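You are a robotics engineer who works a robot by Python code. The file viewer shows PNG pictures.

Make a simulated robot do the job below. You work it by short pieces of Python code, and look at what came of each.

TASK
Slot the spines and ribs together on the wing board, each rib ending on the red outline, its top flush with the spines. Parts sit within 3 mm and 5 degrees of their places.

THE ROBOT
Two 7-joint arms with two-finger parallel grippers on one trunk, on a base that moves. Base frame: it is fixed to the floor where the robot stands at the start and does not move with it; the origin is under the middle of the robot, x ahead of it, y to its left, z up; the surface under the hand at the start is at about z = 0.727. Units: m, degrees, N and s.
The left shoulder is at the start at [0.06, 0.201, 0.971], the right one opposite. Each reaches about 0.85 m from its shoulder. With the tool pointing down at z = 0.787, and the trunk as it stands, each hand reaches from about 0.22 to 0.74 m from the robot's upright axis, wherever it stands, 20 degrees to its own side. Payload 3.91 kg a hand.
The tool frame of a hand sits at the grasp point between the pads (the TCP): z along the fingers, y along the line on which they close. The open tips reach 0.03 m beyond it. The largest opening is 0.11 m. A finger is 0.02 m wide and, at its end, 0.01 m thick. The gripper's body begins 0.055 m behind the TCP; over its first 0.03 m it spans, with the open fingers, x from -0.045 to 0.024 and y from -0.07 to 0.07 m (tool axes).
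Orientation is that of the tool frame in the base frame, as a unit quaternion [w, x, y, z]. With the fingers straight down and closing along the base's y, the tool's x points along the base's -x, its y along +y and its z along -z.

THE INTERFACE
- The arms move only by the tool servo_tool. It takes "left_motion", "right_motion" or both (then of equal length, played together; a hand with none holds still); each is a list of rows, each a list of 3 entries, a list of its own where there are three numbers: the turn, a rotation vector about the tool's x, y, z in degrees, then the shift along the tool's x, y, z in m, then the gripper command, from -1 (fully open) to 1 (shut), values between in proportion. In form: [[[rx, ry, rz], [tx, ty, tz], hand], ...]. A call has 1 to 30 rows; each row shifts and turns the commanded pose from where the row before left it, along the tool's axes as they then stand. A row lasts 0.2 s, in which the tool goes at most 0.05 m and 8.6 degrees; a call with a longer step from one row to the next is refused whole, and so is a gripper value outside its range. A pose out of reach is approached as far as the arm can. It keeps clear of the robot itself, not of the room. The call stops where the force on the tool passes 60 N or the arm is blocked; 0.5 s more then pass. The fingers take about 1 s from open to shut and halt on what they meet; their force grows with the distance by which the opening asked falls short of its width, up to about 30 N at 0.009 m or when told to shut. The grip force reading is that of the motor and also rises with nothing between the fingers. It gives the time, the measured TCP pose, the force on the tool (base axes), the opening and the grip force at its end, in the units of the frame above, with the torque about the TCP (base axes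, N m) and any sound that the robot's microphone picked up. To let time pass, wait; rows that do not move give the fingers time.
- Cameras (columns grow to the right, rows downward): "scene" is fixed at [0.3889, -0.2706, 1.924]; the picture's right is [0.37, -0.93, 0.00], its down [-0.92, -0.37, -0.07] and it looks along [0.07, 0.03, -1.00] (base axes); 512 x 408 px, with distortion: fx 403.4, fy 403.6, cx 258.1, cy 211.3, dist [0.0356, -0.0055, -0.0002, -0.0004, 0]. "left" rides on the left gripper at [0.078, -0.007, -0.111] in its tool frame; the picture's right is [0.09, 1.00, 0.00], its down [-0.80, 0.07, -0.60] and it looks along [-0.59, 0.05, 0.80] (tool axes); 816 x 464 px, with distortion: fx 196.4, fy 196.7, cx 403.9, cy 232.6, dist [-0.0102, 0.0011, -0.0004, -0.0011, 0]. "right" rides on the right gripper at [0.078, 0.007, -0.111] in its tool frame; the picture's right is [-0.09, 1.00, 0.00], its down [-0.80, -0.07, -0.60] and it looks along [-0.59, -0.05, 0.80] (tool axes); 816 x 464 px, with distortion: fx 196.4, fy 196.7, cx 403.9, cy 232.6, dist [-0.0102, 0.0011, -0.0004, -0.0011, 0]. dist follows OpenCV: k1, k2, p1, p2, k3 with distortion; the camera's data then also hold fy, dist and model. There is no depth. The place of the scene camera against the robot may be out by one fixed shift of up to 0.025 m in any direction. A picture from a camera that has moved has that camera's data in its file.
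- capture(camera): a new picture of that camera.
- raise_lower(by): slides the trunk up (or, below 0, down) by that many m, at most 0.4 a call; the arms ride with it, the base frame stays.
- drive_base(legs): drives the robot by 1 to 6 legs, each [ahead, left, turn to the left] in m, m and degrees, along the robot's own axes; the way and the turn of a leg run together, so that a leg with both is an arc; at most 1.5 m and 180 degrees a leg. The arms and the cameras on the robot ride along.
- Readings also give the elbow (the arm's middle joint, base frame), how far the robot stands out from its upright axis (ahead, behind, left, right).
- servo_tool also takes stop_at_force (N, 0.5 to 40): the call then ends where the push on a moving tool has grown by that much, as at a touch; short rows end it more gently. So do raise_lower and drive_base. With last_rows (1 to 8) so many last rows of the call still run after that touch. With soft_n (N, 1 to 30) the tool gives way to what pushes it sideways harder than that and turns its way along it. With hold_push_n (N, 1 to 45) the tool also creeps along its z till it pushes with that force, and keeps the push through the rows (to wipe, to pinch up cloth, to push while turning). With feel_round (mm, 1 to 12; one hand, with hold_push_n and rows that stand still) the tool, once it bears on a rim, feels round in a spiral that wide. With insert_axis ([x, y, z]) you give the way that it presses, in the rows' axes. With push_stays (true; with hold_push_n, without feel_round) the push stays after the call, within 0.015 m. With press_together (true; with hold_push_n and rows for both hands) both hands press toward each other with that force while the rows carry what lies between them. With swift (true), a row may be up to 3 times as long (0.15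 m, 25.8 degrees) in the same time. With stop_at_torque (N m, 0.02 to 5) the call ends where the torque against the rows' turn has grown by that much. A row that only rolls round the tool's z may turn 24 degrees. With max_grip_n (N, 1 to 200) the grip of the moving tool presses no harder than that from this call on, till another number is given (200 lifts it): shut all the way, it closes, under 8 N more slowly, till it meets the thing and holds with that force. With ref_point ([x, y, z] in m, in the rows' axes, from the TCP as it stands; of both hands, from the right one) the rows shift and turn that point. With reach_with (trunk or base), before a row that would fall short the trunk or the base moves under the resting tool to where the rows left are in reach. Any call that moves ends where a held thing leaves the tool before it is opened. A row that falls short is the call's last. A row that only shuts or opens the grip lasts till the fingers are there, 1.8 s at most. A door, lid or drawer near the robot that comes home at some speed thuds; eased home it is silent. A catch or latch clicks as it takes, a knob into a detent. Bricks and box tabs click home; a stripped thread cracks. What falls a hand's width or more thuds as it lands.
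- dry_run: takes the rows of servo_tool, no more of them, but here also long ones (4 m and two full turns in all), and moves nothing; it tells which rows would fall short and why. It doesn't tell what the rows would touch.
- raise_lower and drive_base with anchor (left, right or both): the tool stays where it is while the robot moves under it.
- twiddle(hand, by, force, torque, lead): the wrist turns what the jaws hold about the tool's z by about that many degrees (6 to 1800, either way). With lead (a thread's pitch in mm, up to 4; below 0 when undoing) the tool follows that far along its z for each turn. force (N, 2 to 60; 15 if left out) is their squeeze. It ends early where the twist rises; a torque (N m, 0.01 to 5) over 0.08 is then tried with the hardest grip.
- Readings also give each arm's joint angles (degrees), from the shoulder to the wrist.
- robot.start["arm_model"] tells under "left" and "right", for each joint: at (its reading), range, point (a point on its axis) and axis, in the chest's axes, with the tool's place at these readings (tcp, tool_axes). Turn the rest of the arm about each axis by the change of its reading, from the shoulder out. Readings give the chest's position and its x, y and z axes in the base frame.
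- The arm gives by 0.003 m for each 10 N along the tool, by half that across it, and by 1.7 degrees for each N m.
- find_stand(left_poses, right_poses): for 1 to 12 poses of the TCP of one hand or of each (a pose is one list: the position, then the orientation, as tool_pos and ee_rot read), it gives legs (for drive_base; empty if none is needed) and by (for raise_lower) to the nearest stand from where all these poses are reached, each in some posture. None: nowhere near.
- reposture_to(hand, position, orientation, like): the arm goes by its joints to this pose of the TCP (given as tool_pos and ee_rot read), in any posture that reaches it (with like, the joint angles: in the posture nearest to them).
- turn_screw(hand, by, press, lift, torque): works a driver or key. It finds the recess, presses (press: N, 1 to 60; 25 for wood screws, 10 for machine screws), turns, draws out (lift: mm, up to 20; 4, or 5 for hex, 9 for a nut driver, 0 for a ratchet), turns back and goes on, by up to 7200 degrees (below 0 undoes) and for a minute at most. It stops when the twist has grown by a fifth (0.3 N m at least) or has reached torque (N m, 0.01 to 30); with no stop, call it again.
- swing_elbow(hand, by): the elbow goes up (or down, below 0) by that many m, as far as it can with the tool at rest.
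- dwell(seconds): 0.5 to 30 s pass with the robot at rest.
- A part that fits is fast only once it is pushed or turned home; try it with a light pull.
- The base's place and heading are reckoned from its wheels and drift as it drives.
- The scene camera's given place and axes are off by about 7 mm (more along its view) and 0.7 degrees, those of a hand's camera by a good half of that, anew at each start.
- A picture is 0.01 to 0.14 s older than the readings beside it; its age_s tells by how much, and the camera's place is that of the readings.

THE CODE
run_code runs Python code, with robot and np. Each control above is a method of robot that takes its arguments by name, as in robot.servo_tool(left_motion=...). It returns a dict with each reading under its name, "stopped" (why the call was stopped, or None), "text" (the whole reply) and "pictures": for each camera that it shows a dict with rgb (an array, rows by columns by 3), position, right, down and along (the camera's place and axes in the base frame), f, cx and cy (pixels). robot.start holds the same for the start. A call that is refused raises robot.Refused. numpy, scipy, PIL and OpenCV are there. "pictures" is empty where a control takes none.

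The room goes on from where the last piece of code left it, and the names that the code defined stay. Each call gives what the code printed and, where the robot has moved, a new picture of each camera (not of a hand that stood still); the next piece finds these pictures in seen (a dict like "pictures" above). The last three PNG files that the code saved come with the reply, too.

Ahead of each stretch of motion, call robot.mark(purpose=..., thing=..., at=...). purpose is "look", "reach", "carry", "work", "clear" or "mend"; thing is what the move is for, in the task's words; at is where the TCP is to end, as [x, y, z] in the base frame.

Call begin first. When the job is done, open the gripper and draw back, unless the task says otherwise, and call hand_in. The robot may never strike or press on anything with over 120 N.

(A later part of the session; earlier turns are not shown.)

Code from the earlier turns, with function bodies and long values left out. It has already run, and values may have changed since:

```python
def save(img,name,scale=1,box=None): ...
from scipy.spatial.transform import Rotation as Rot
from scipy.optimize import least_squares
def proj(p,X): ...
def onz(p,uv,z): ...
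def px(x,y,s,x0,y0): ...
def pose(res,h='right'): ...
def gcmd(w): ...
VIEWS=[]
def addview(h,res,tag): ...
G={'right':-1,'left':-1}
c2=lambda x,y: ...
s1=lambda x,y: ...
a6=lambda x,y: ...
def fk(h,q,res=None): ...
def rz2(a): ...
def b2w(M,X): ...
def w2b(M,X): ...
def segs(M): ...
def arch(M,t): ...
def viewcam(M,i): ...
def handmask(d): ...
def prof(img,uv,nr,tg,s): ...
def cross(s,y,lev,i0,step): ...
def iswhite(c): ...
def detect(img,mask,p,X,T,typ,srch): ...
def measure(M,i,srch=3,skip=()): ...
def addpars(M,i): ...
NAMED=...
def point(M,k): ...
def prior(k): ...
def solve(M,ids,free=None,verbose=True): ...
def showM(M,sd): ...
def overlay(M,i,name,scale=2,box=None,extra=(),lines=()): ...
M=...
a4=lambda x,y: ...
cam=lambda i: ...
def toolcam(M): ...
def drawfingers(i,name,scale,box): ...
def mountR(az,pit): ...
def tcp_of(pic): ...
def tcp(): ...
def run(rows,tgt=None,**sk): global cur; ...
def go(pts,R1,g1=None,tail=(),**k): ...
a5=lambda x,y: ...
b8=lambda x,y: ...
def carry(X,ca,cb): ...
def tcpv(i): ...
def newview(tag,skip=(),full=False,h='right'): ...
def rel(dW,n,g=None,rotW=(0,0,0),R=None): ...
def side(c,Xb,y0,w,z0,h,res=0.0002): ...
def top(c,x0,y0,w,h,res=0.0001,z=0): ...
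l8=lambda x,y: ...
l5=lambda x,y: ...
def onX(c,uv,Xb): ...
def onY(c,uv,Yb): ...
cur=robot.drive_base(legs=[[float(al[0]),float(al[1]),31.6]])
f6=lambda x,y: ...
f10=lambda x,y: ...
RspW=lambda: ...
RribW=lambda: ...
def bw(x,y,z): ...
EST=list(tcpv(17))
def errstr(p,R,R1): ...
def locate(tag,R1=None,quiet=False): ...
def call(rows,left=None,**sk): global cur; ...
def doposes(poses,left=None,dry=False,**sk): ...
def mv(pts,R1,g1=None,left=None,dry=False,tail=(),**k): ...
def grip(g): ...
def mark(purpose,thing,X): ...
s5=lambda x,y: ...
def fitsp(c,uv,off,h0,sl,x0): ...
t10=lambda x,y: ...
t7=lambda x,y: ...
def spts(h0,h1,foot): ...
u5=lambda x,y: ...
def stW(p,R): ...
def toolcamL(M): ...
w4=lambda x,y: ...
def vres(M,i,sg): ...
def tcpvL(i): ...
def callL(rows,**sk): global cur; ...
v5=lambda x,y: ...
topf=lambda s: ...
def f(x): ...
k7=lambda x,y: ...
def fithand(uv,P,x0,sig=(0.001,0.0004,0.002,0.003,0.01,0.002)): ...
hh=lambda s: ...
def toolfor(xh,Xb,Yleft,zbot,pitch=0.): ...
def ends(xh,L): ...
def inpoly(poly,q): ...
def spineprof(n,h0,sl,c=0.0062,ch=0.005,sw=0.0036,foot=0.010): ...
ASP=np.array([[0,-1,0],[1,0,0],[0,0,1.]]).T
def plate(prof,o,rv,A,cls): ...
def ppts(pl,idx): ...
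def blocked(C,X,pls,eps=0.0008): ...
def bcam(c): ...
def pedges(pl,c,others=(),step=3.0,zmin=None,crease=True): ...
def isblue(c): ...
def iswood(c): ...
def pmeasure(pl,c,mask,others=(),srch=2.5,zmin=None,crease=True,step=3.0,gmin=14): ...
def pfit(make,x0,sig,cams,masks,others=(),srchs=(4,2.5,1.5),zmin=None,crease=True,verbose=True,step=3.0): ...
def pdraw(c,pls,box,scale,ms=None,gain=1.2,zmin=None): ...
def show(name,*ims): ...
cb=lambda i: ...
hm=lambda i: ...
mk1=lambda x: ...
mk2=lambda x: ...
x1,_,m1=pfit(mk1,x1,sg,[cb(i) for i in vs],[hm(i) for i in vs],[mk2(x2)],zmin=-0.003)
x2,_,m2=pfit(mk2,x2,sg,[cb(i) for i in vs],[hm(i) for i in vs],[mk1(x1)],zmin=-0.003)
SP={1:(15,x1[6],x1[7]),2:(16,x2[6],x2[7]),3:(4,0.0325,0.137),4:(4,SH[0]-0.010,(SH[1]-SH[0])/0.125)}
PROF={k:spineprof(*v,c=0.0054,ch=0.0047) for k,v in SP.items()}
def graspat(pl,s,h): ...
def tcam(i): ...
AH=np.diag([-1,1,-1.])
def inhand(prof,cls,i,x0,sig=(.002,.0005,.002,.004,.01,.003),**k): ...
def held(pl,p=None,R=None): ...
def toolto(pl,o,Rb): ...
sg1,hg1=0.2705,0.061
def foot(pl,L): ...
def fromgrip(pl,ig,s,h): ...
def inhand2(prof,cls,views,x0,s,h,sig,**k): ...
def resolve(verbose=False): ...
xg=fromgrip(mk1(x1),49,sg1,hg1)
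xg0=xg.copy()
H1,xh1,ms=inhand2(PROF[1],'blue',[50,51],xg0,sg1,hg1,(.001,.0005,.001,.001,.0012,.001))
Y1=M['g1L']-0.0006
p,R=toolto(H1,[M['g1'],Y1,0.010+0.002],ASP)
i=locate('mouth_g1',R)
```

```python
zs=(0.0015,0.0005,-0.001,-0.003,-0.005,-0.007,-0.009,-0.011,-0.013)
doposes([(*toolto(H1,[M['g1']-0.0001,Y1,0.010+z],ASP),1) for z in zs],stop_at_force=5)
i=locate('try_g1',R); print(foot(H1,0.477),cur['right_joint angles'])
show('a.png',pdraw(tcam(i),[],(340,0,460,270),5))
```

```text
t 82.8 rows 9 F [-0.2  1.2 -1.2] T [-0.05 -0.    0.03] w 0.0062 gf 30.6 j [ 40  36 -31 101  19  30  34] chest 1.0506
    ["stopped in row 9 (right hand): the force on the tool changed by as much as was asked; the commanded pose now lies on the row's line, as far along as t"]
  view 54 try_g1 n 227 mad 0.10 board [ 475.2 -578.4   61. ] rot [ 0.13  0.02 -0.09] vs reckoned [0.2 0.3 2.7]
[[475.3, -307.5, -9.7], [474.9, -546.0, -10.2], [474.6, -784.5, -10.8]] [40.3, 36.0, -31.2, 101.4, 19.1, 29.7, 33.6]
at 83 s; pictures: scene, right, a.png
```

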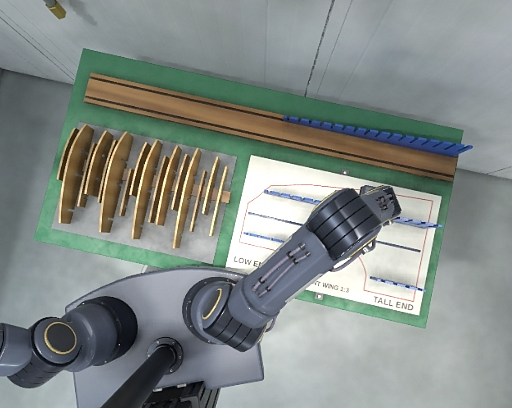

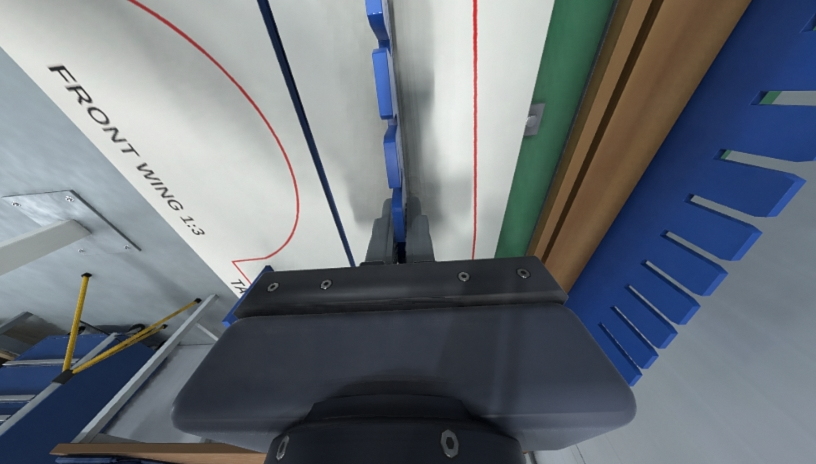

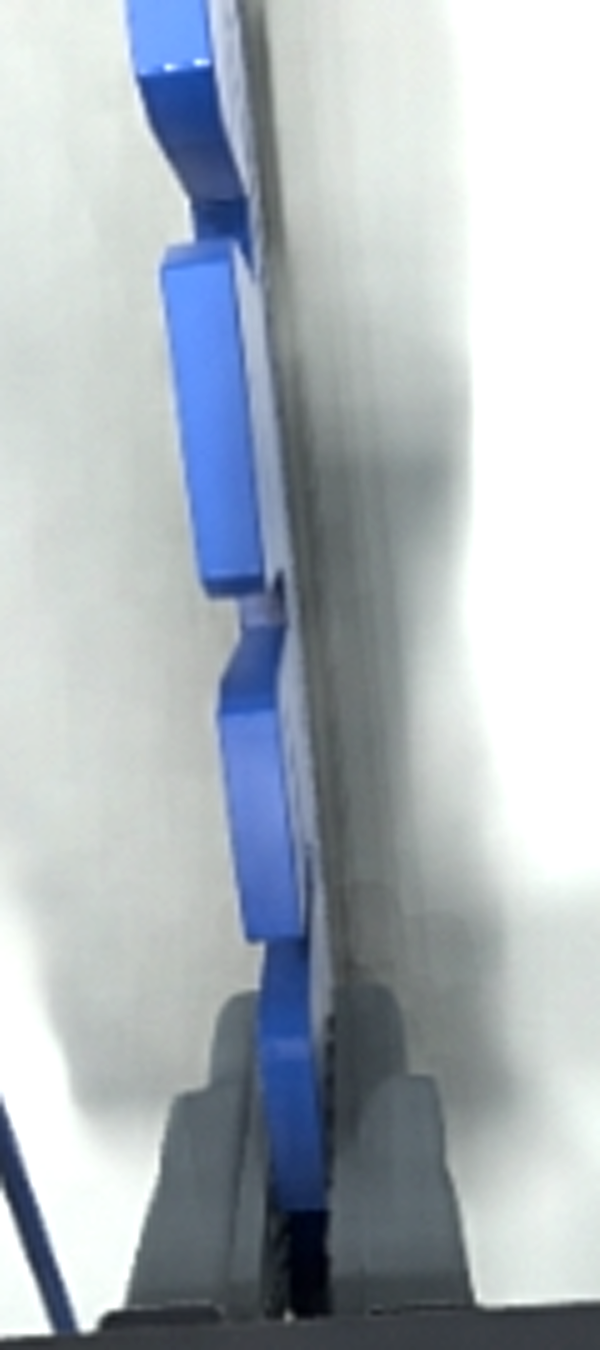

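```python
mark('clear','shorter long spine',bw(M['g1'],-0.578,0.135))
grip(gcmd(0.026))
sg2,hg2=0.293,0.0625
pg,Rg=graspat(mk2(x2),sg2,hg2); pb=w2b(M,EST[0]); pt=w2b(M,pg)
mark('reach','longer long spine',pg)
mv([bw(pb[0],pb[1],0.155),bw(pt[0],pt[1],0.155),bw(pt[0],pt[1],0.12)],Rg,rad=[0.035,0.035],v=0.045)
i=locate('hover_s2',Rg)
def spboard(k,x=None):
    o={1:[M['g1'],M['g1L']-0.0006,0],2:[M['g2'],M['g2L']-0.0006,0],3:[M['g3'],M['g2L']-0.0006,0],4:[M['g4'],M['g4L']-0.0006,0]}[k]
    x=np.zeros(6) if x is None else x
    return plate(PROF[k],np.array(o)+x[:3],x[3:6],ASP,'blue')
mk2=lambda x:plate(PROF[2],x[:3],x[3:6],ASP,'blue')
x2b,_,ms=pfit(mk2,x2[:6],[.002,.002,.001,.001,.003,.003],[cb(i)],[hm(i)],zmin=-0.003)
xs1,_,ms1=pfit(lambda x:spboard(1,x),np.zeros(6),[.001,.001,.003,.005,.02,.001],[cb(i)],[hm(i)],zmin=0.003)
show('a.png',pdraw(cb(i),[mk2(x2b),spboard(1,xs1)],(0,0,460,330),3,ms1[0],zmin=0.0))
```

```text
t 83.5 rows 1 F [0.6 0.4 0.3] T [-0.05 -0.    0.  ] w 0.0259 gf 0.0 j [ 40  36 -31 101  19  30  34] chest 1.0506
t 86.0 rows 9 F [ 0.3 -0.2  0.7] T [ 0.02 -0.01 -0.01] w 0.0259 gf 0.1 j [ 38  58 -34  41  18  69  55] chest 1.0506
  view 55 hover_s2 n 87 mad 0.12 board [ 700.  -608.6  119.6] rot [-0.08 -0.21 -0.14] vs reckoned [-0.2 -0.1 -0.4]
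fit [ 700.1 -316.2   -7.4    0.    -2.6    0.9] sd [0.2 0.1 0.3 0.9 2.1 0.6] n [200] mad px 0.33
fit [  0.8   0.1  -0.1   1.4 -17.2   0.9] sd [0.2 0.  0.2 0.6 2.3 0.7] n [488] mad px 0.16
at 86 s; pictures: scene, right, a.png
```

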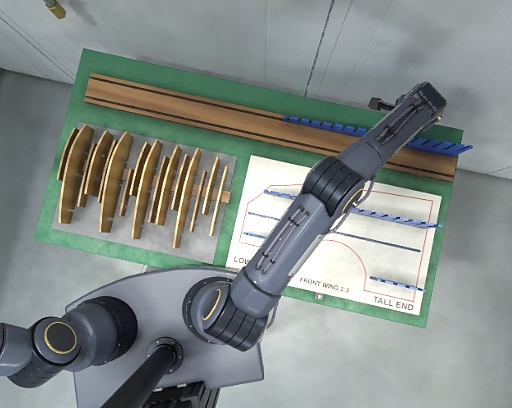

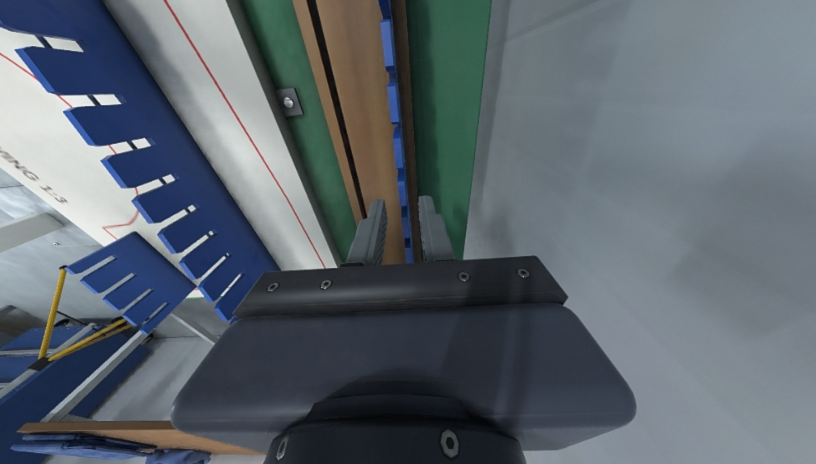

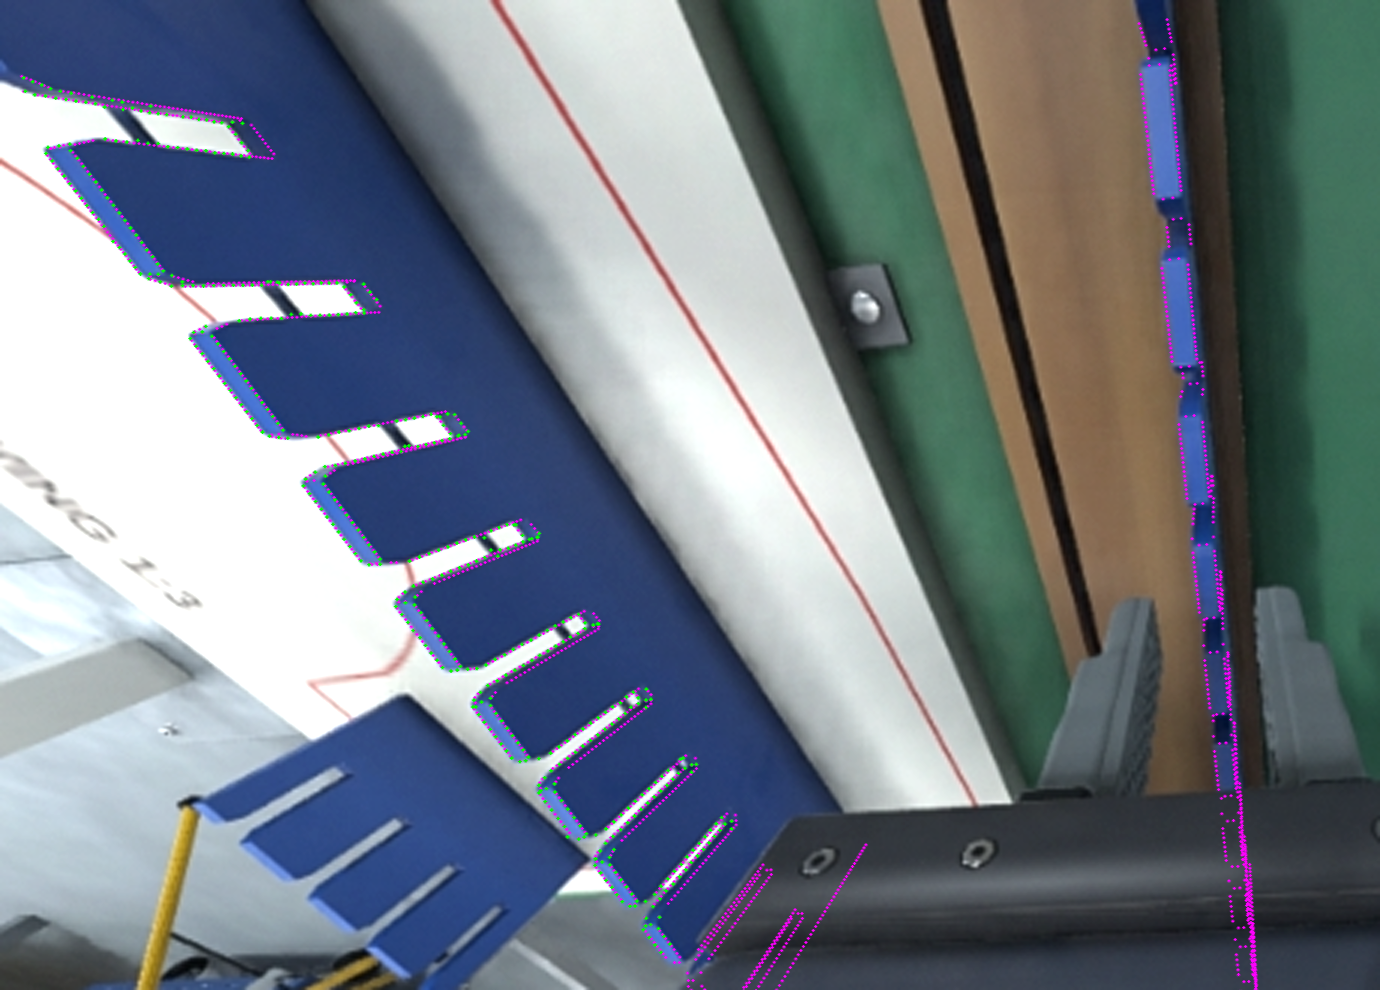

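```python
x2c=x2b.copy(); x2c[4]=0
pg,Rg=graspat(mk2(x2c),sg2,hg2)
mv([pg],Rg,gcmd(0.02),v=0.02,tail=[1])
ig2=locate('grip_s2',Rg)
xg=fromgrip(mk2(x2c),ig2,sg2,hg2); print(xg*1e3); xg0=xg.copy(); xg0[[1,3,5]]=0
Y2=M['g2L']-0.0006
mark('carry','longer long spine',bw(M['g2'],Y2-sg2,hg2))
mv([EST[0]+[0,0,0.016]],EST[1],v=0.005,stop_at_force=10)
il2=locate('lift_s2',Rg)
H2,xh2,ms=inhand2(PROF[2],'blue',[il2],xg0,sg2,hg2,(.001,.0005,.001,.001,.002,.001))
assert cur['right_gripper_width']>0.004 and not cur['stopped'] and abs(xh2[2])<0.003
p,R=toolto(H2,[M['g2'],Y2,0.010+0.008],ASP); pb=w2b(M,EST[0]); pt=w2b(M,p)
mv([bw(pb[0],pb[1],0.11),bw(0.61,pb[1]+0.015,0.21),bw(pt[0],pt[1],0.21),p],R,rad=[0.03,0.06,0.04],v=0.02)
SKIP={'g3','g4','g1','g2'}
ih=locate('hover_g2',R)
H2,xh2,ms=inhand2(PROF[2],'blue',[il2,ih],xg0,sg2,hg2,(.001,.0005,.001,.001,.0015,.001))
print(foot(H2,0.509),M['g2'],Y2)
show('a.png',pdraw(tcam(il2),[],(340,0,460,270),5),pdraw(tcam(ih),[H2],(340,0,460,270),5,ms))
```

```text
t 88.0 rows 6 F [-0.1 -0.1 -1.2] T [ 0.    0.   -0.04] w 0.0058 gf 30.1 j [ 41  64 -32  39  18  65  54] chest 1.0506
  view 56 grip_s2 n 57 mad 0.05 board [ 700.3 -609.3   55.2] rot [-0.08  0.08  0.21] vs reckoned [-0.1 -0.1  0.1]
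[ 0.1063  0.0684  0.1091 -1.3782  1.4709  3.6021]
t 89.4 rows 5 F [-0.2 -0.7 -1. ] T [-0.01 -0.03  0.  ] w 0.0058 gf 30.3 j [ 41  62 -32  40  18  66  54] chest 1.0506
  view 57 lift_s2 n 70 mad 0.06 board [ 700.1 -609.9   70.8] rot [0.02 0.11 0.23] vs reckoned [-0.2 -0.5 -0.4]
fit [ 0.4 -0.1  1.1 -0.8  1.4  1. ] sd [0.1 0.1 0.4 0.9 1.7 0.7] n [136] mad px 0.52
t 92.0 rows 26 F [-0.4 -0.7  0.3] T [ 0.01  0.03 -0.02] w 0.0003 gf 23.7 j [ 28  33 -38  75  10  60  50] chest 1.0506
    ['heard: thud', 'stopped in row 12 (right hand): the held thing left the tool; the commanded pose is now the measured one']
  view 58 hover_g2 n 112 mad 0.10 board [ 591.4 -591.3  204.8] rot [0.06 0.01 0.29] vs reckoned [186.4 -21.8 123.2]
fit [ 0.6 -0.1  1.5 -0.9  0.8  0.9] sd [0.  0.1 0.3 0.9 1.4 0.7] n [136, 12] mad px 0.52
[[589.7, -297.6, 130.9], [591.0, -552.1, 130.8], [592.3, -806.6, 130.7]] 0.40490433706236345 -0.27601784171915283
at 92 s; pictures: scene, right, a.png
```

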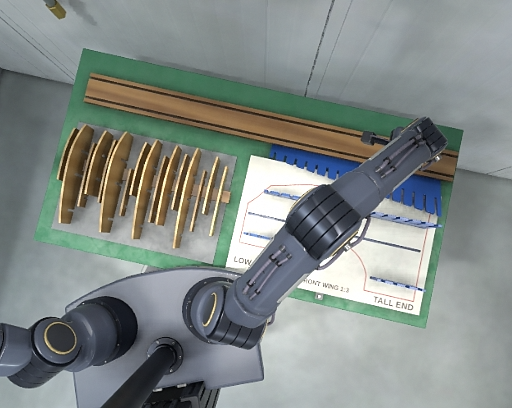

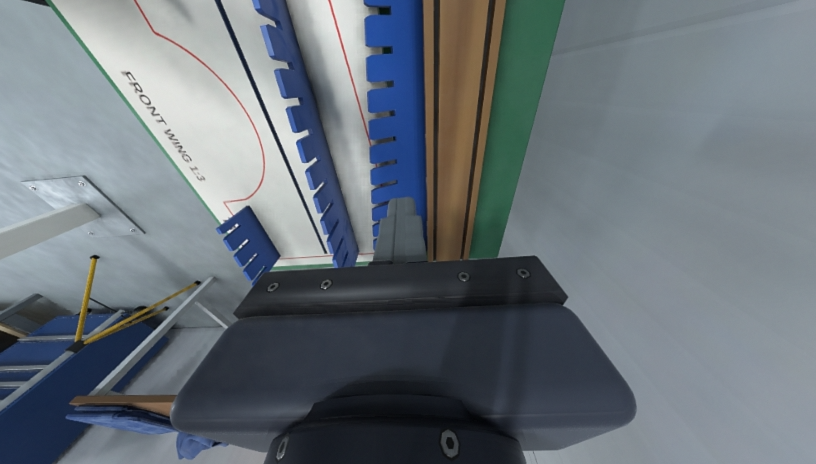

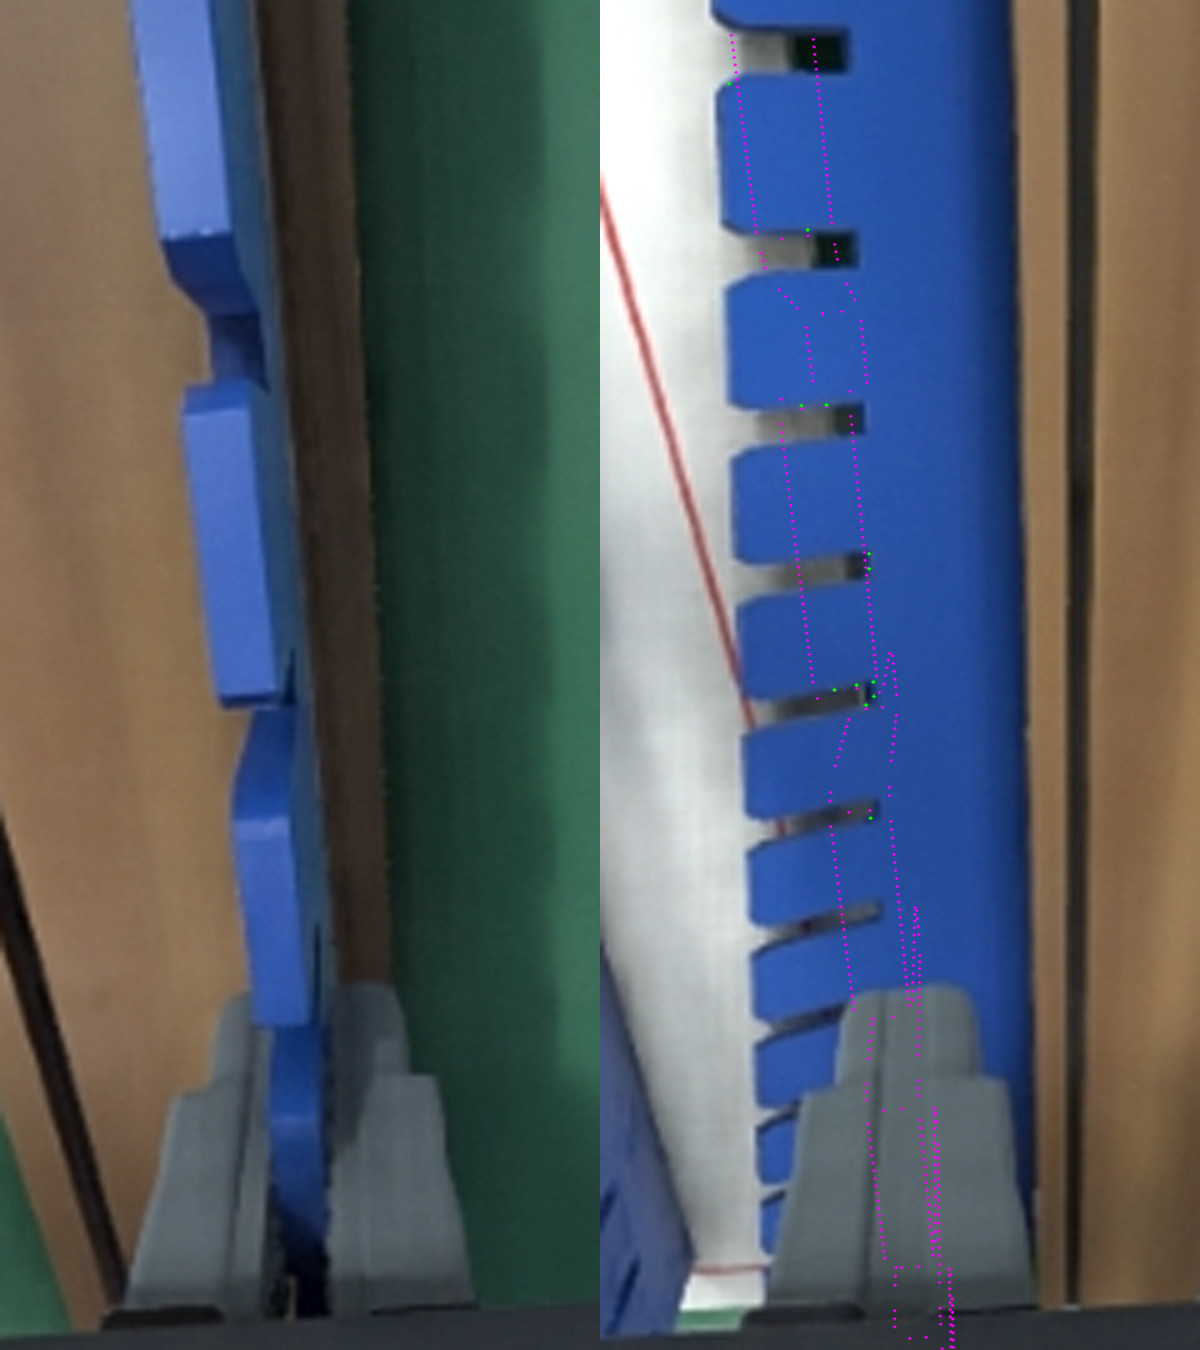

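```python
addview('scene',cur,'fallen_s2'); VIEWS[-1]['stand']=0; isc=len(VIEWS)-1
c=cb(58)
def lying(x): return plate(PROF[2],x[:3],[0,0,0],Rot.from_rotvec([x[4],0,x[5]]).as_matrix()@Rot.from_rotvec([0,-(np.pi/2-x[3]),0]).as_matrix()@ASP,'blue')
m5=lambda x,y:px(x-600,y,5,340,0)
# slot floor corners (upper face) and tooth corners picked by hand
uvs=np.array([m5(*q) for q in[(848,52),(856,249),(864,419),(870,566),(875,692),(878,807),(881,908)]]); uvt=np.array([m5(*q) for q in[(718,95),(727,292),(732,462),(738,612),(743,740),(749,855)]])
for k0 in(4,5,6):
    sk=0.0145+0.032*(k0+np.arange(7)); t=lambda s:SP[2][1]+SP[2][2]*s
    def f(x):
        pl=lying(x); A=np.stack([sk,0*sk+.003,t(sk)/2],1)@pl['R'].T+pl['o']; st=sk[:6]+.0054; Bq=np.stack([st,0*st+.003,t(st)],1)@pl['R'].T+pl['o']
        return np.r_[((proj(c,A)-uvs)/.5).ravel(),((proj(c,Bq)-uvt)/.7).ravel(),x[4]/.01]
    s=least_squares(f,[0.61,-0.28,-0.013,0.4,0,0],x_scale=.001); print(k0,s.x,np.std(s.fun))
    if k0==5: xl0=s.x
save(VIEWS[isc]['pic']['rgb'],'b.png',7,(250,110,470,250)); save(VIEWS[58]['pic']['rgb'],'a.png',5,(200,0,520,275))
```

```text
4 [ 0.6145 -0.3    -0.0125  0.3748  0.0055  0.0036] 0.5122546366209266
5 [ 0.6153 -0.268  -0.0189  0.5185  0.01   -0.0016] 0.8931326045107901
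6 [ 0.6163 -0.236  -0.0243  0.6336  0.0138 -0.0071] 1.3542195890090574
at 92 s; pictures: b.png, a.png
```

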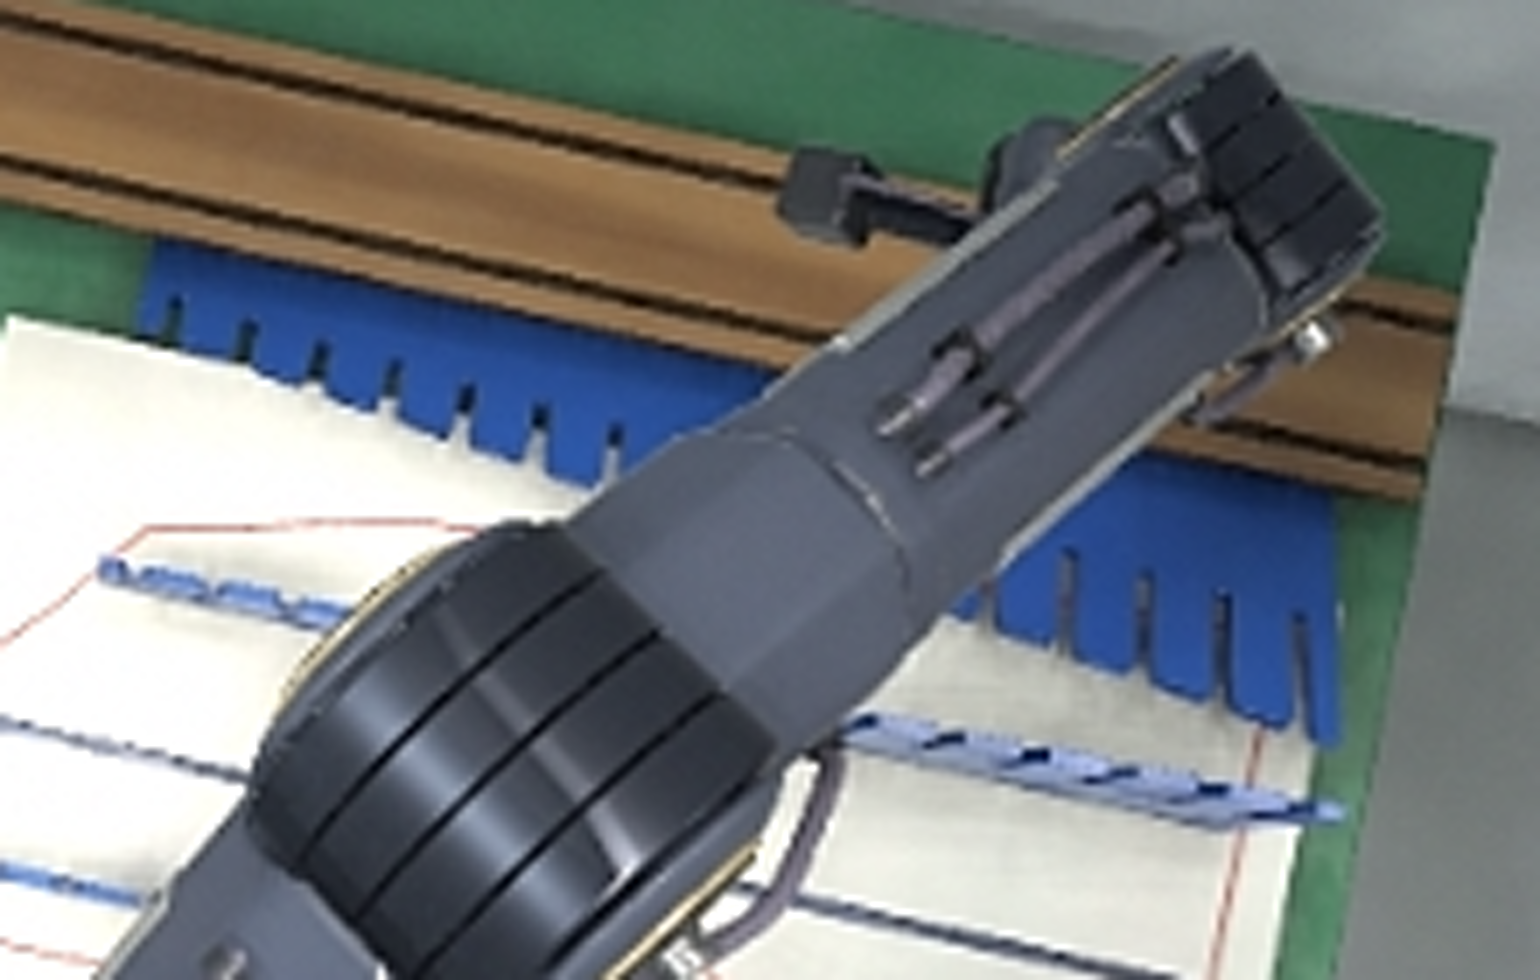

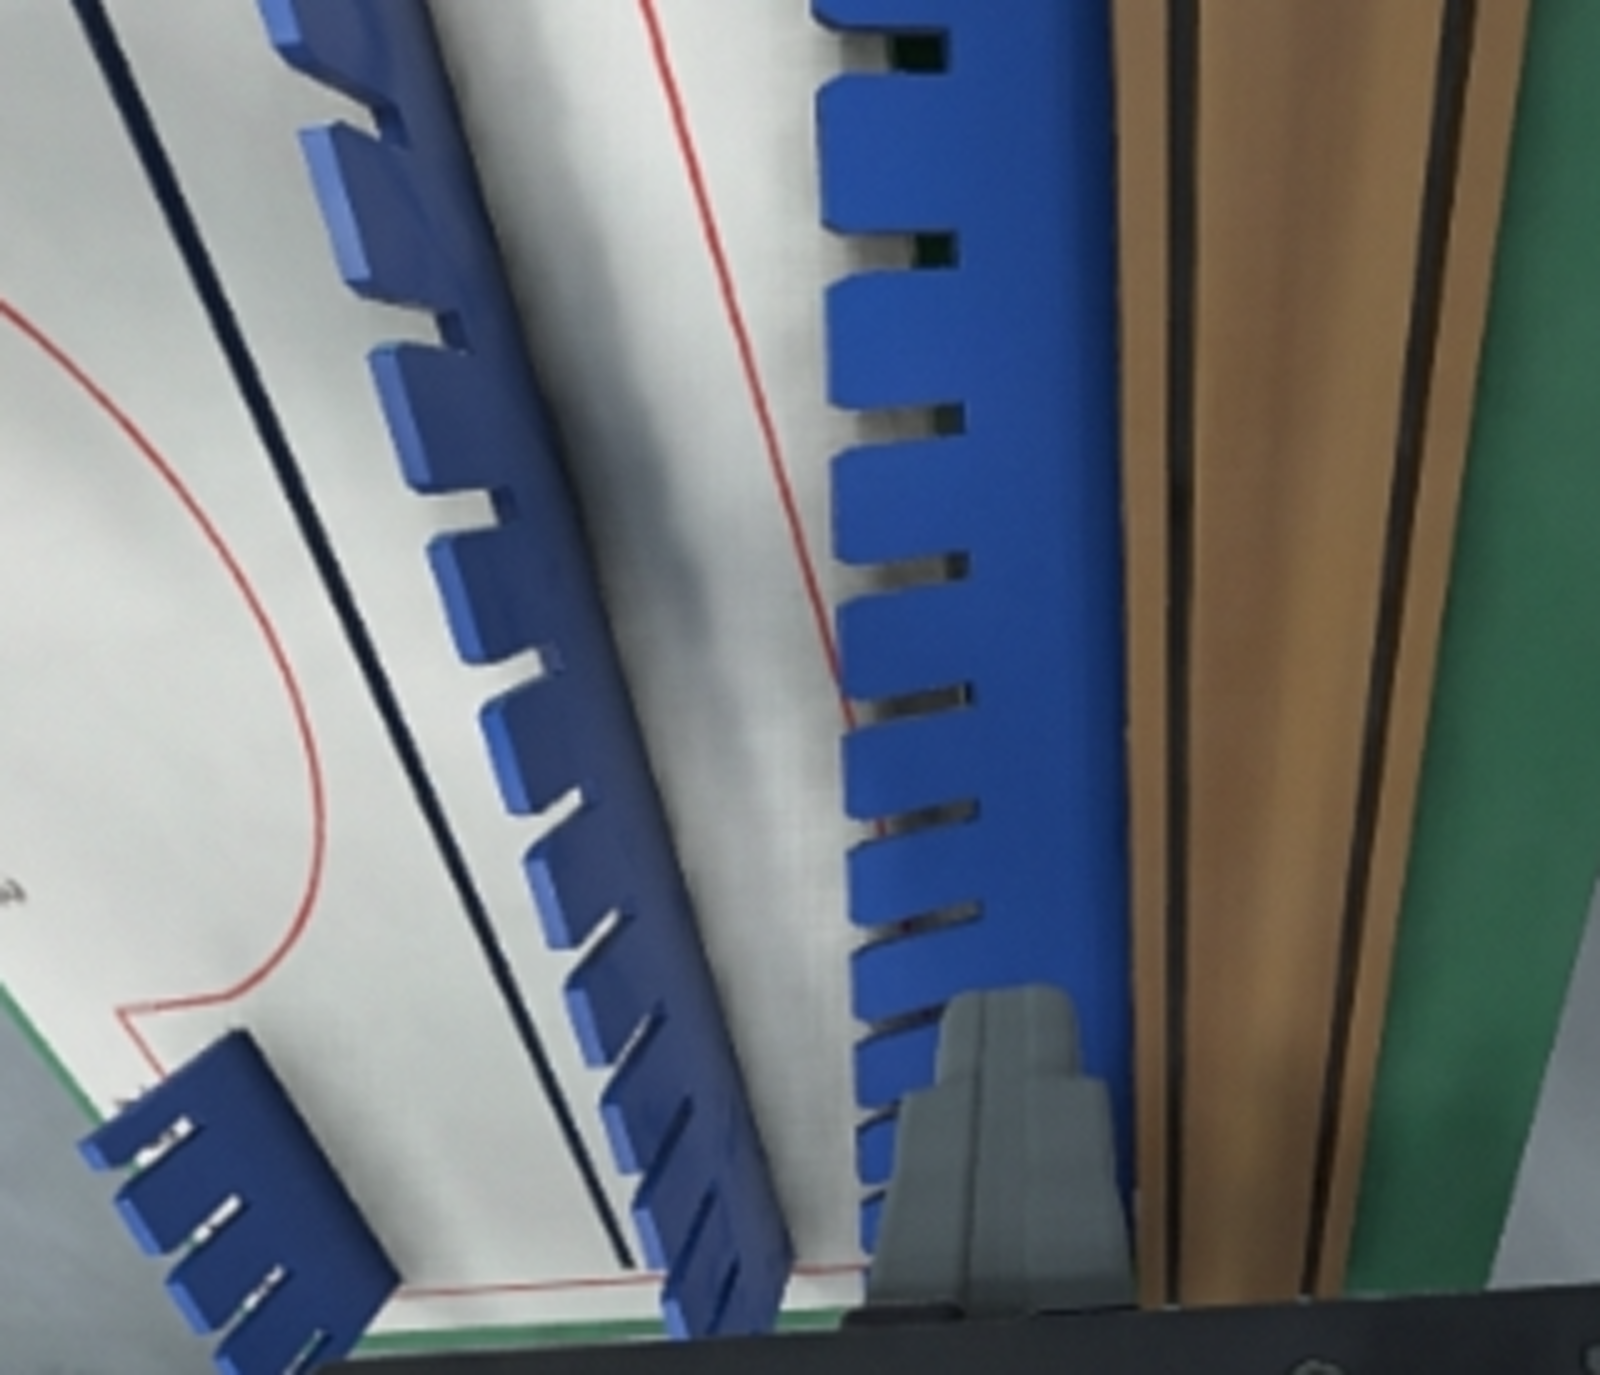

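```python
xl,sdl,ms=pfit(lying,[0.6145,-0.300,-0.0125,0.375,0.0,0.002],[.003,.003,.003,.1,.005,.005],[cb(58),cb(isc)],[hm(58),hm(isc)],[spboard(1)],zmin=-0.008)
pl=lying(xl)
for s_ in(0,0.297,0.509):
    t=SP[2][1]+SP[2][2]*s_; print(s_,(np.array([[s_,-.003,-.01],[s_,.003,-.01],[s_,-.003,t],[s_,.003,t]])@pl['R'].T+pl['o']).round(4).tolist())
print('rail edge',w2b(M,onz(cam(58),[px(1113,10,5,200,0),px(1133,1000,5,200,0)],M['zb']-0.005)))
xs1,_,ms1=pfit(lambda x:spboard(1,x),np.zeros(6),[.0005,.001,.003,.005,.03,.001],[cb(58)],[hm(58)],zmin=0.003)
show('a.png',pdraw(cb(58),[pl,spboard(1,xs1)],(200,0,520,275),5,ms[0],zmin=-0.02))
```

```text
fit [ 614.7 -299.8  -14.9  425.6   -4.1    2. ] sd [0.2 0.1 0.6 9.3 1.7 0.9] n [228, 190] mad px 0.29
0 [[0.6226, -0.2998, -0.0217], [0.6251, -0.2998, -0.0163], [0.5795, -0.2998, -0.0022], [0.582, -0.2998, 0.0032]]
0.297 [[0.6232, -0.5968, -0.0205], [0.6257, -0.5968, -0.0151], [0.5384, -0.5968, 0.0179], [0.5409, -0.5968, 0.0234]]
0.509 [[0.6236, -0.8088, -0.0197], [0.6261, -0.8088, -0.0142], [0.509, -0.8088, 0.0323], [0.5115, -0.8088, 0.0378]]
rail edge [[ 0.6249 -0.438  -0.005 ]
 [ 0.6247 -0.6773 -0.005 ]]
fit [ 0.5  0.5  0.4  2.8 -8.7  0.6] sd [0.2 0.1 0.4 1.4 2.9 0.6] n [290] mad px 0.24
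at 92 s; pictures: a.png
```

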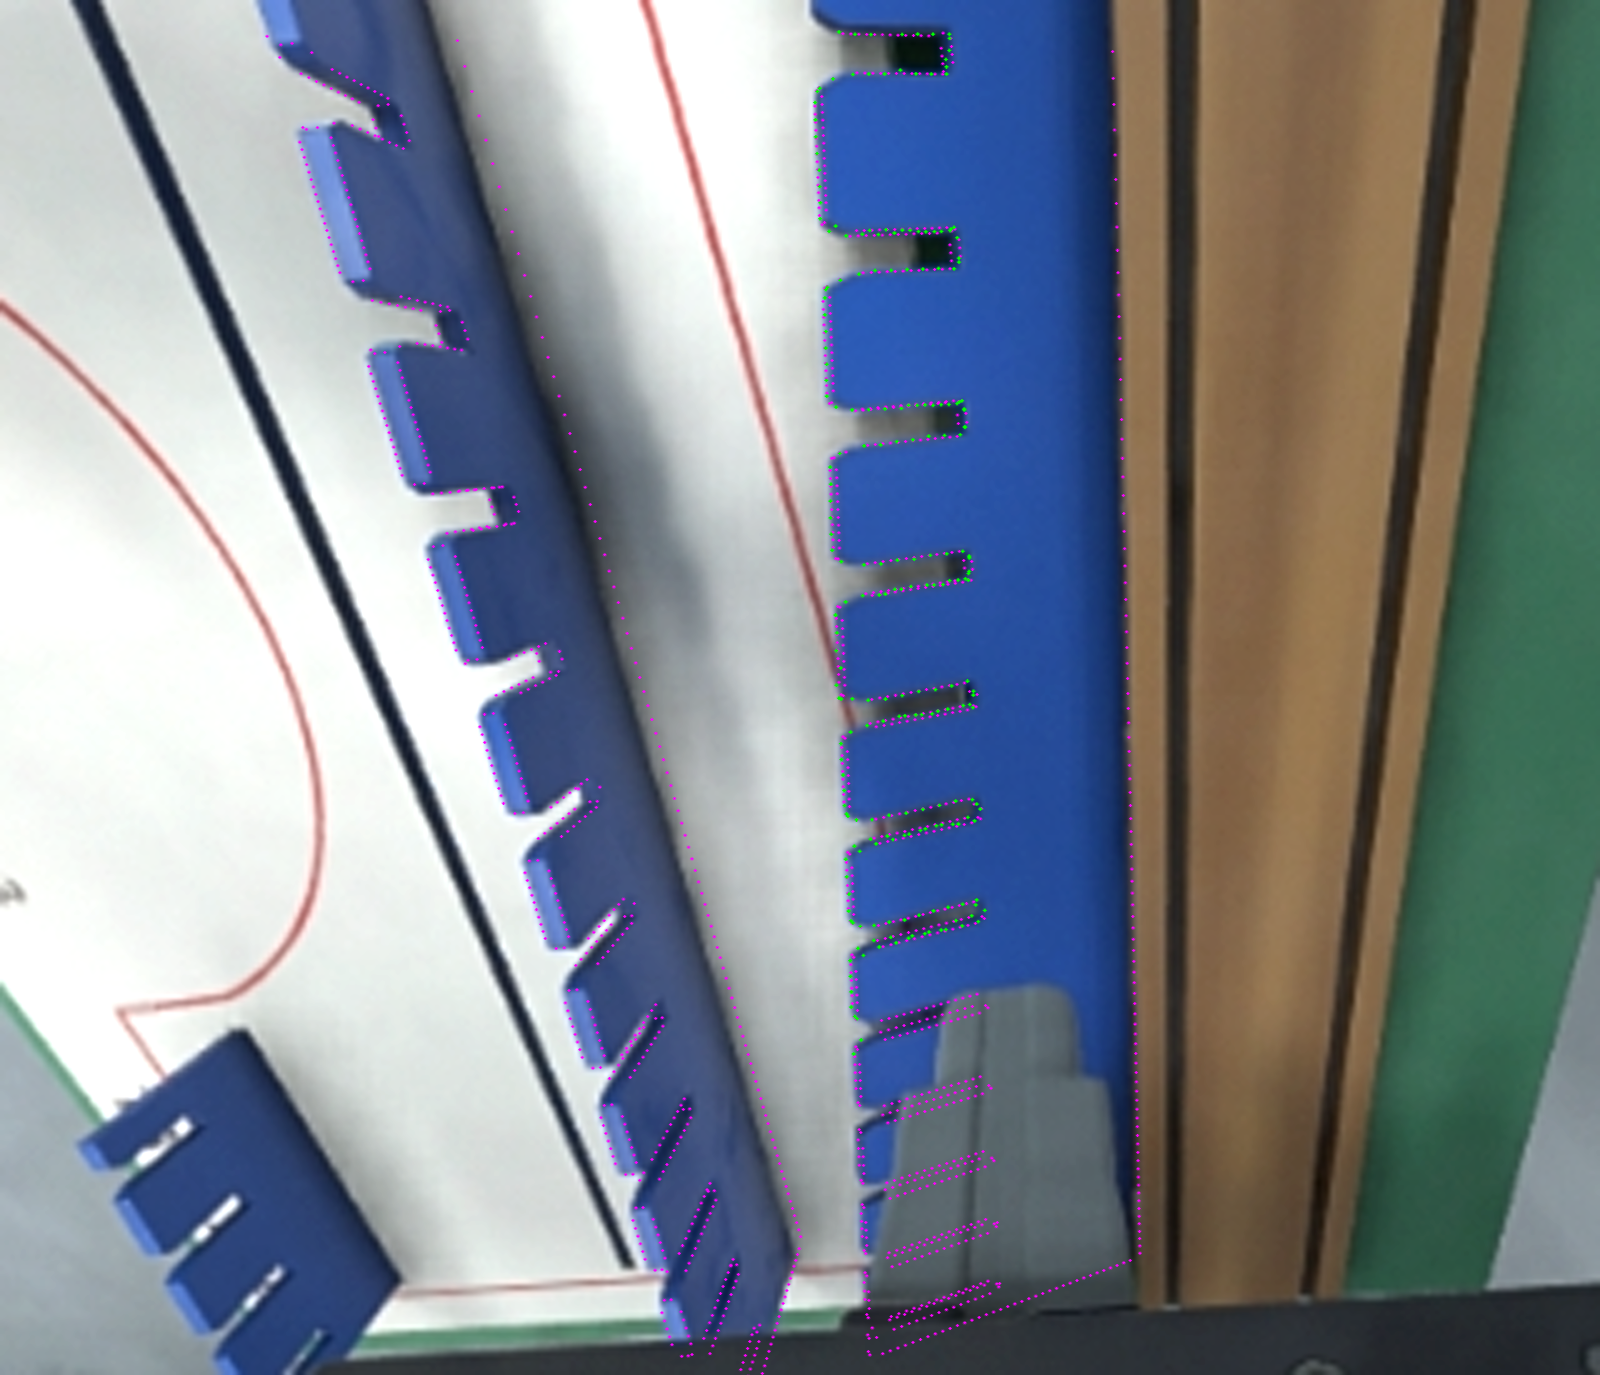

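```python
wo=0.070; Yg=-0.2998-0.290
mark('mend','longer long spine',bw(0.6223,Yg,0.056))
mv([bw(0.531+wo/2,Yg,0.10),bw(0.531+wo/2,Yg,0.0365)],RspW(),gcmd(wo),v=0.03,rad=0.04,gr=(0,0.4))
i=locate('hook',RspW())
xl2,_,ms=pfit(lying,xl,[.002,.002,.002,.03,.003,.003],[cb(i)],[hm(i)],[spboard(1)],zmin=-0.008)
pl=lying(xl2); t=SP[2][1]+SP[2][2]*0.297; print((np.array([[0.297,-.003,-.01],[0.297,.003,-.01],[0.297,-.003,t]])@pl['R'].T+pl['o']).round(4).tolist())
show('a.png',pdraw(cb(i),[pl],(280,60,520,275),5,ms[0],zmin=-0.02))
```

```text
t 94.2 rows 8 F [ 0.2 -0.1 -0.8] T [-0.02  0.01  0.02] w 0.0696 gf 0.1 j [ 39  48 -30  81  19  39  42] chest 1.0506
  view 60 hook n 61 mad 0.15 board [ 567.  -590.8   36.5] rot [ 0.11 -0.11  0.17] vs reckoned [ 1. -1.  0.]
fit [ 615.8 -300.5  -16.6  448.5   -1.5   -0.3] sd [0.2 0.  0.4 3.6 1.5 0.7] n [331] mad px 0.35
[[0.6234, -0.5975, -0.0232], [0.626, -0.5975, -0.0177], [0.5395, -0.5975, 0.0172]]
at 94 s; pictures: scene, right, a.png
```

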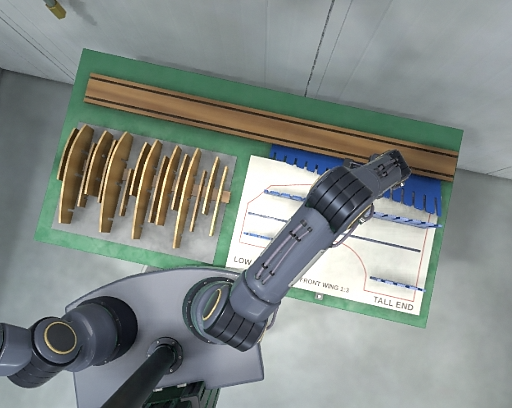

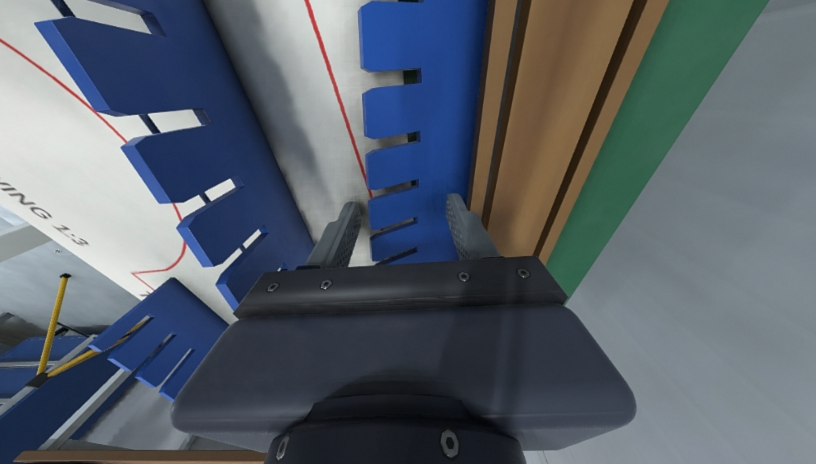

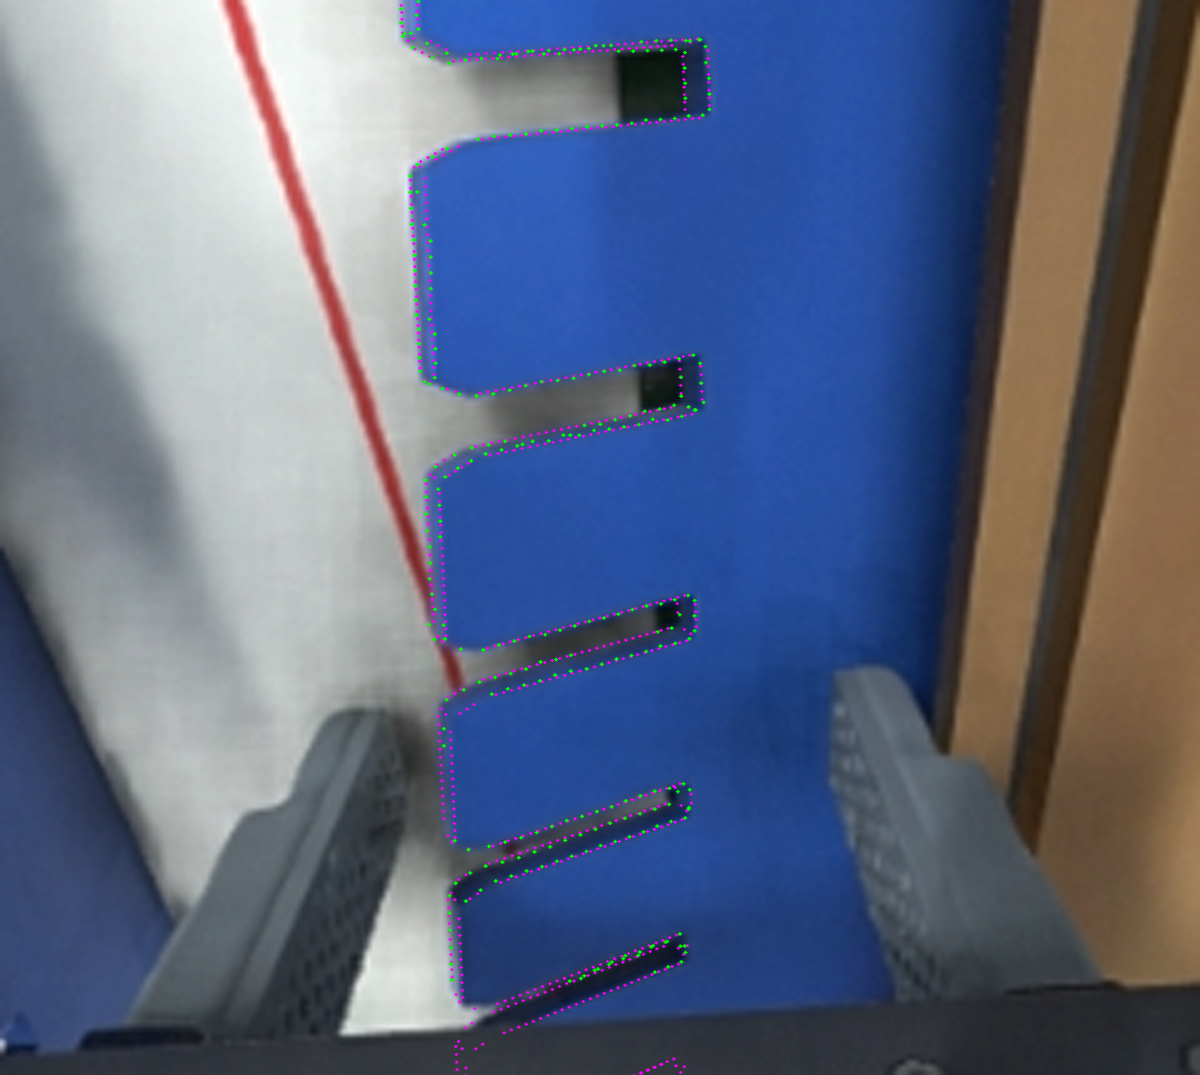

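```python
def arcp(thd):
    t=np.radians(thd); X=0.626-0.006*np.sin(t)-0.0931*np.cos(t); z=-0.0215+0.0931*np.sin(t)
    return bw(X-0.0003+0.0348,Yg-0.0005,z-np.interp(thd,[25,45,60,70],[0.0125,0.0095,0.012,0.018])+0.032)
g=G['right']; P_=[(bw(0.570,Yg-0.0005,0.0367),RspW(),g)]+[(arcp(a),RspW(),g) for a in np.linspace(25,70,17)]
doposes(P_,stop_at_force=12)
i=locate('raised',RspW())
show('a.png',pdraw(cb(i),[],(280,0,520,275),5))
```

```text
t 98.1 rows 18 F [-0.8 -0.7  0.9] T [-0.02  0.01  0.04] w 0.0697 gf 0.2 j [ 35  49 -33  70  17  50  49] chest 1.0506
  view 61 raised n 77 mad 0.13 board [ 622.5 -589.4   79.7] rot [-0.25  0.01 -0.1 ] vs reckoned [-0.5  0.9 -0.3]
at 98 s; pictures: scene, right, a.png
```

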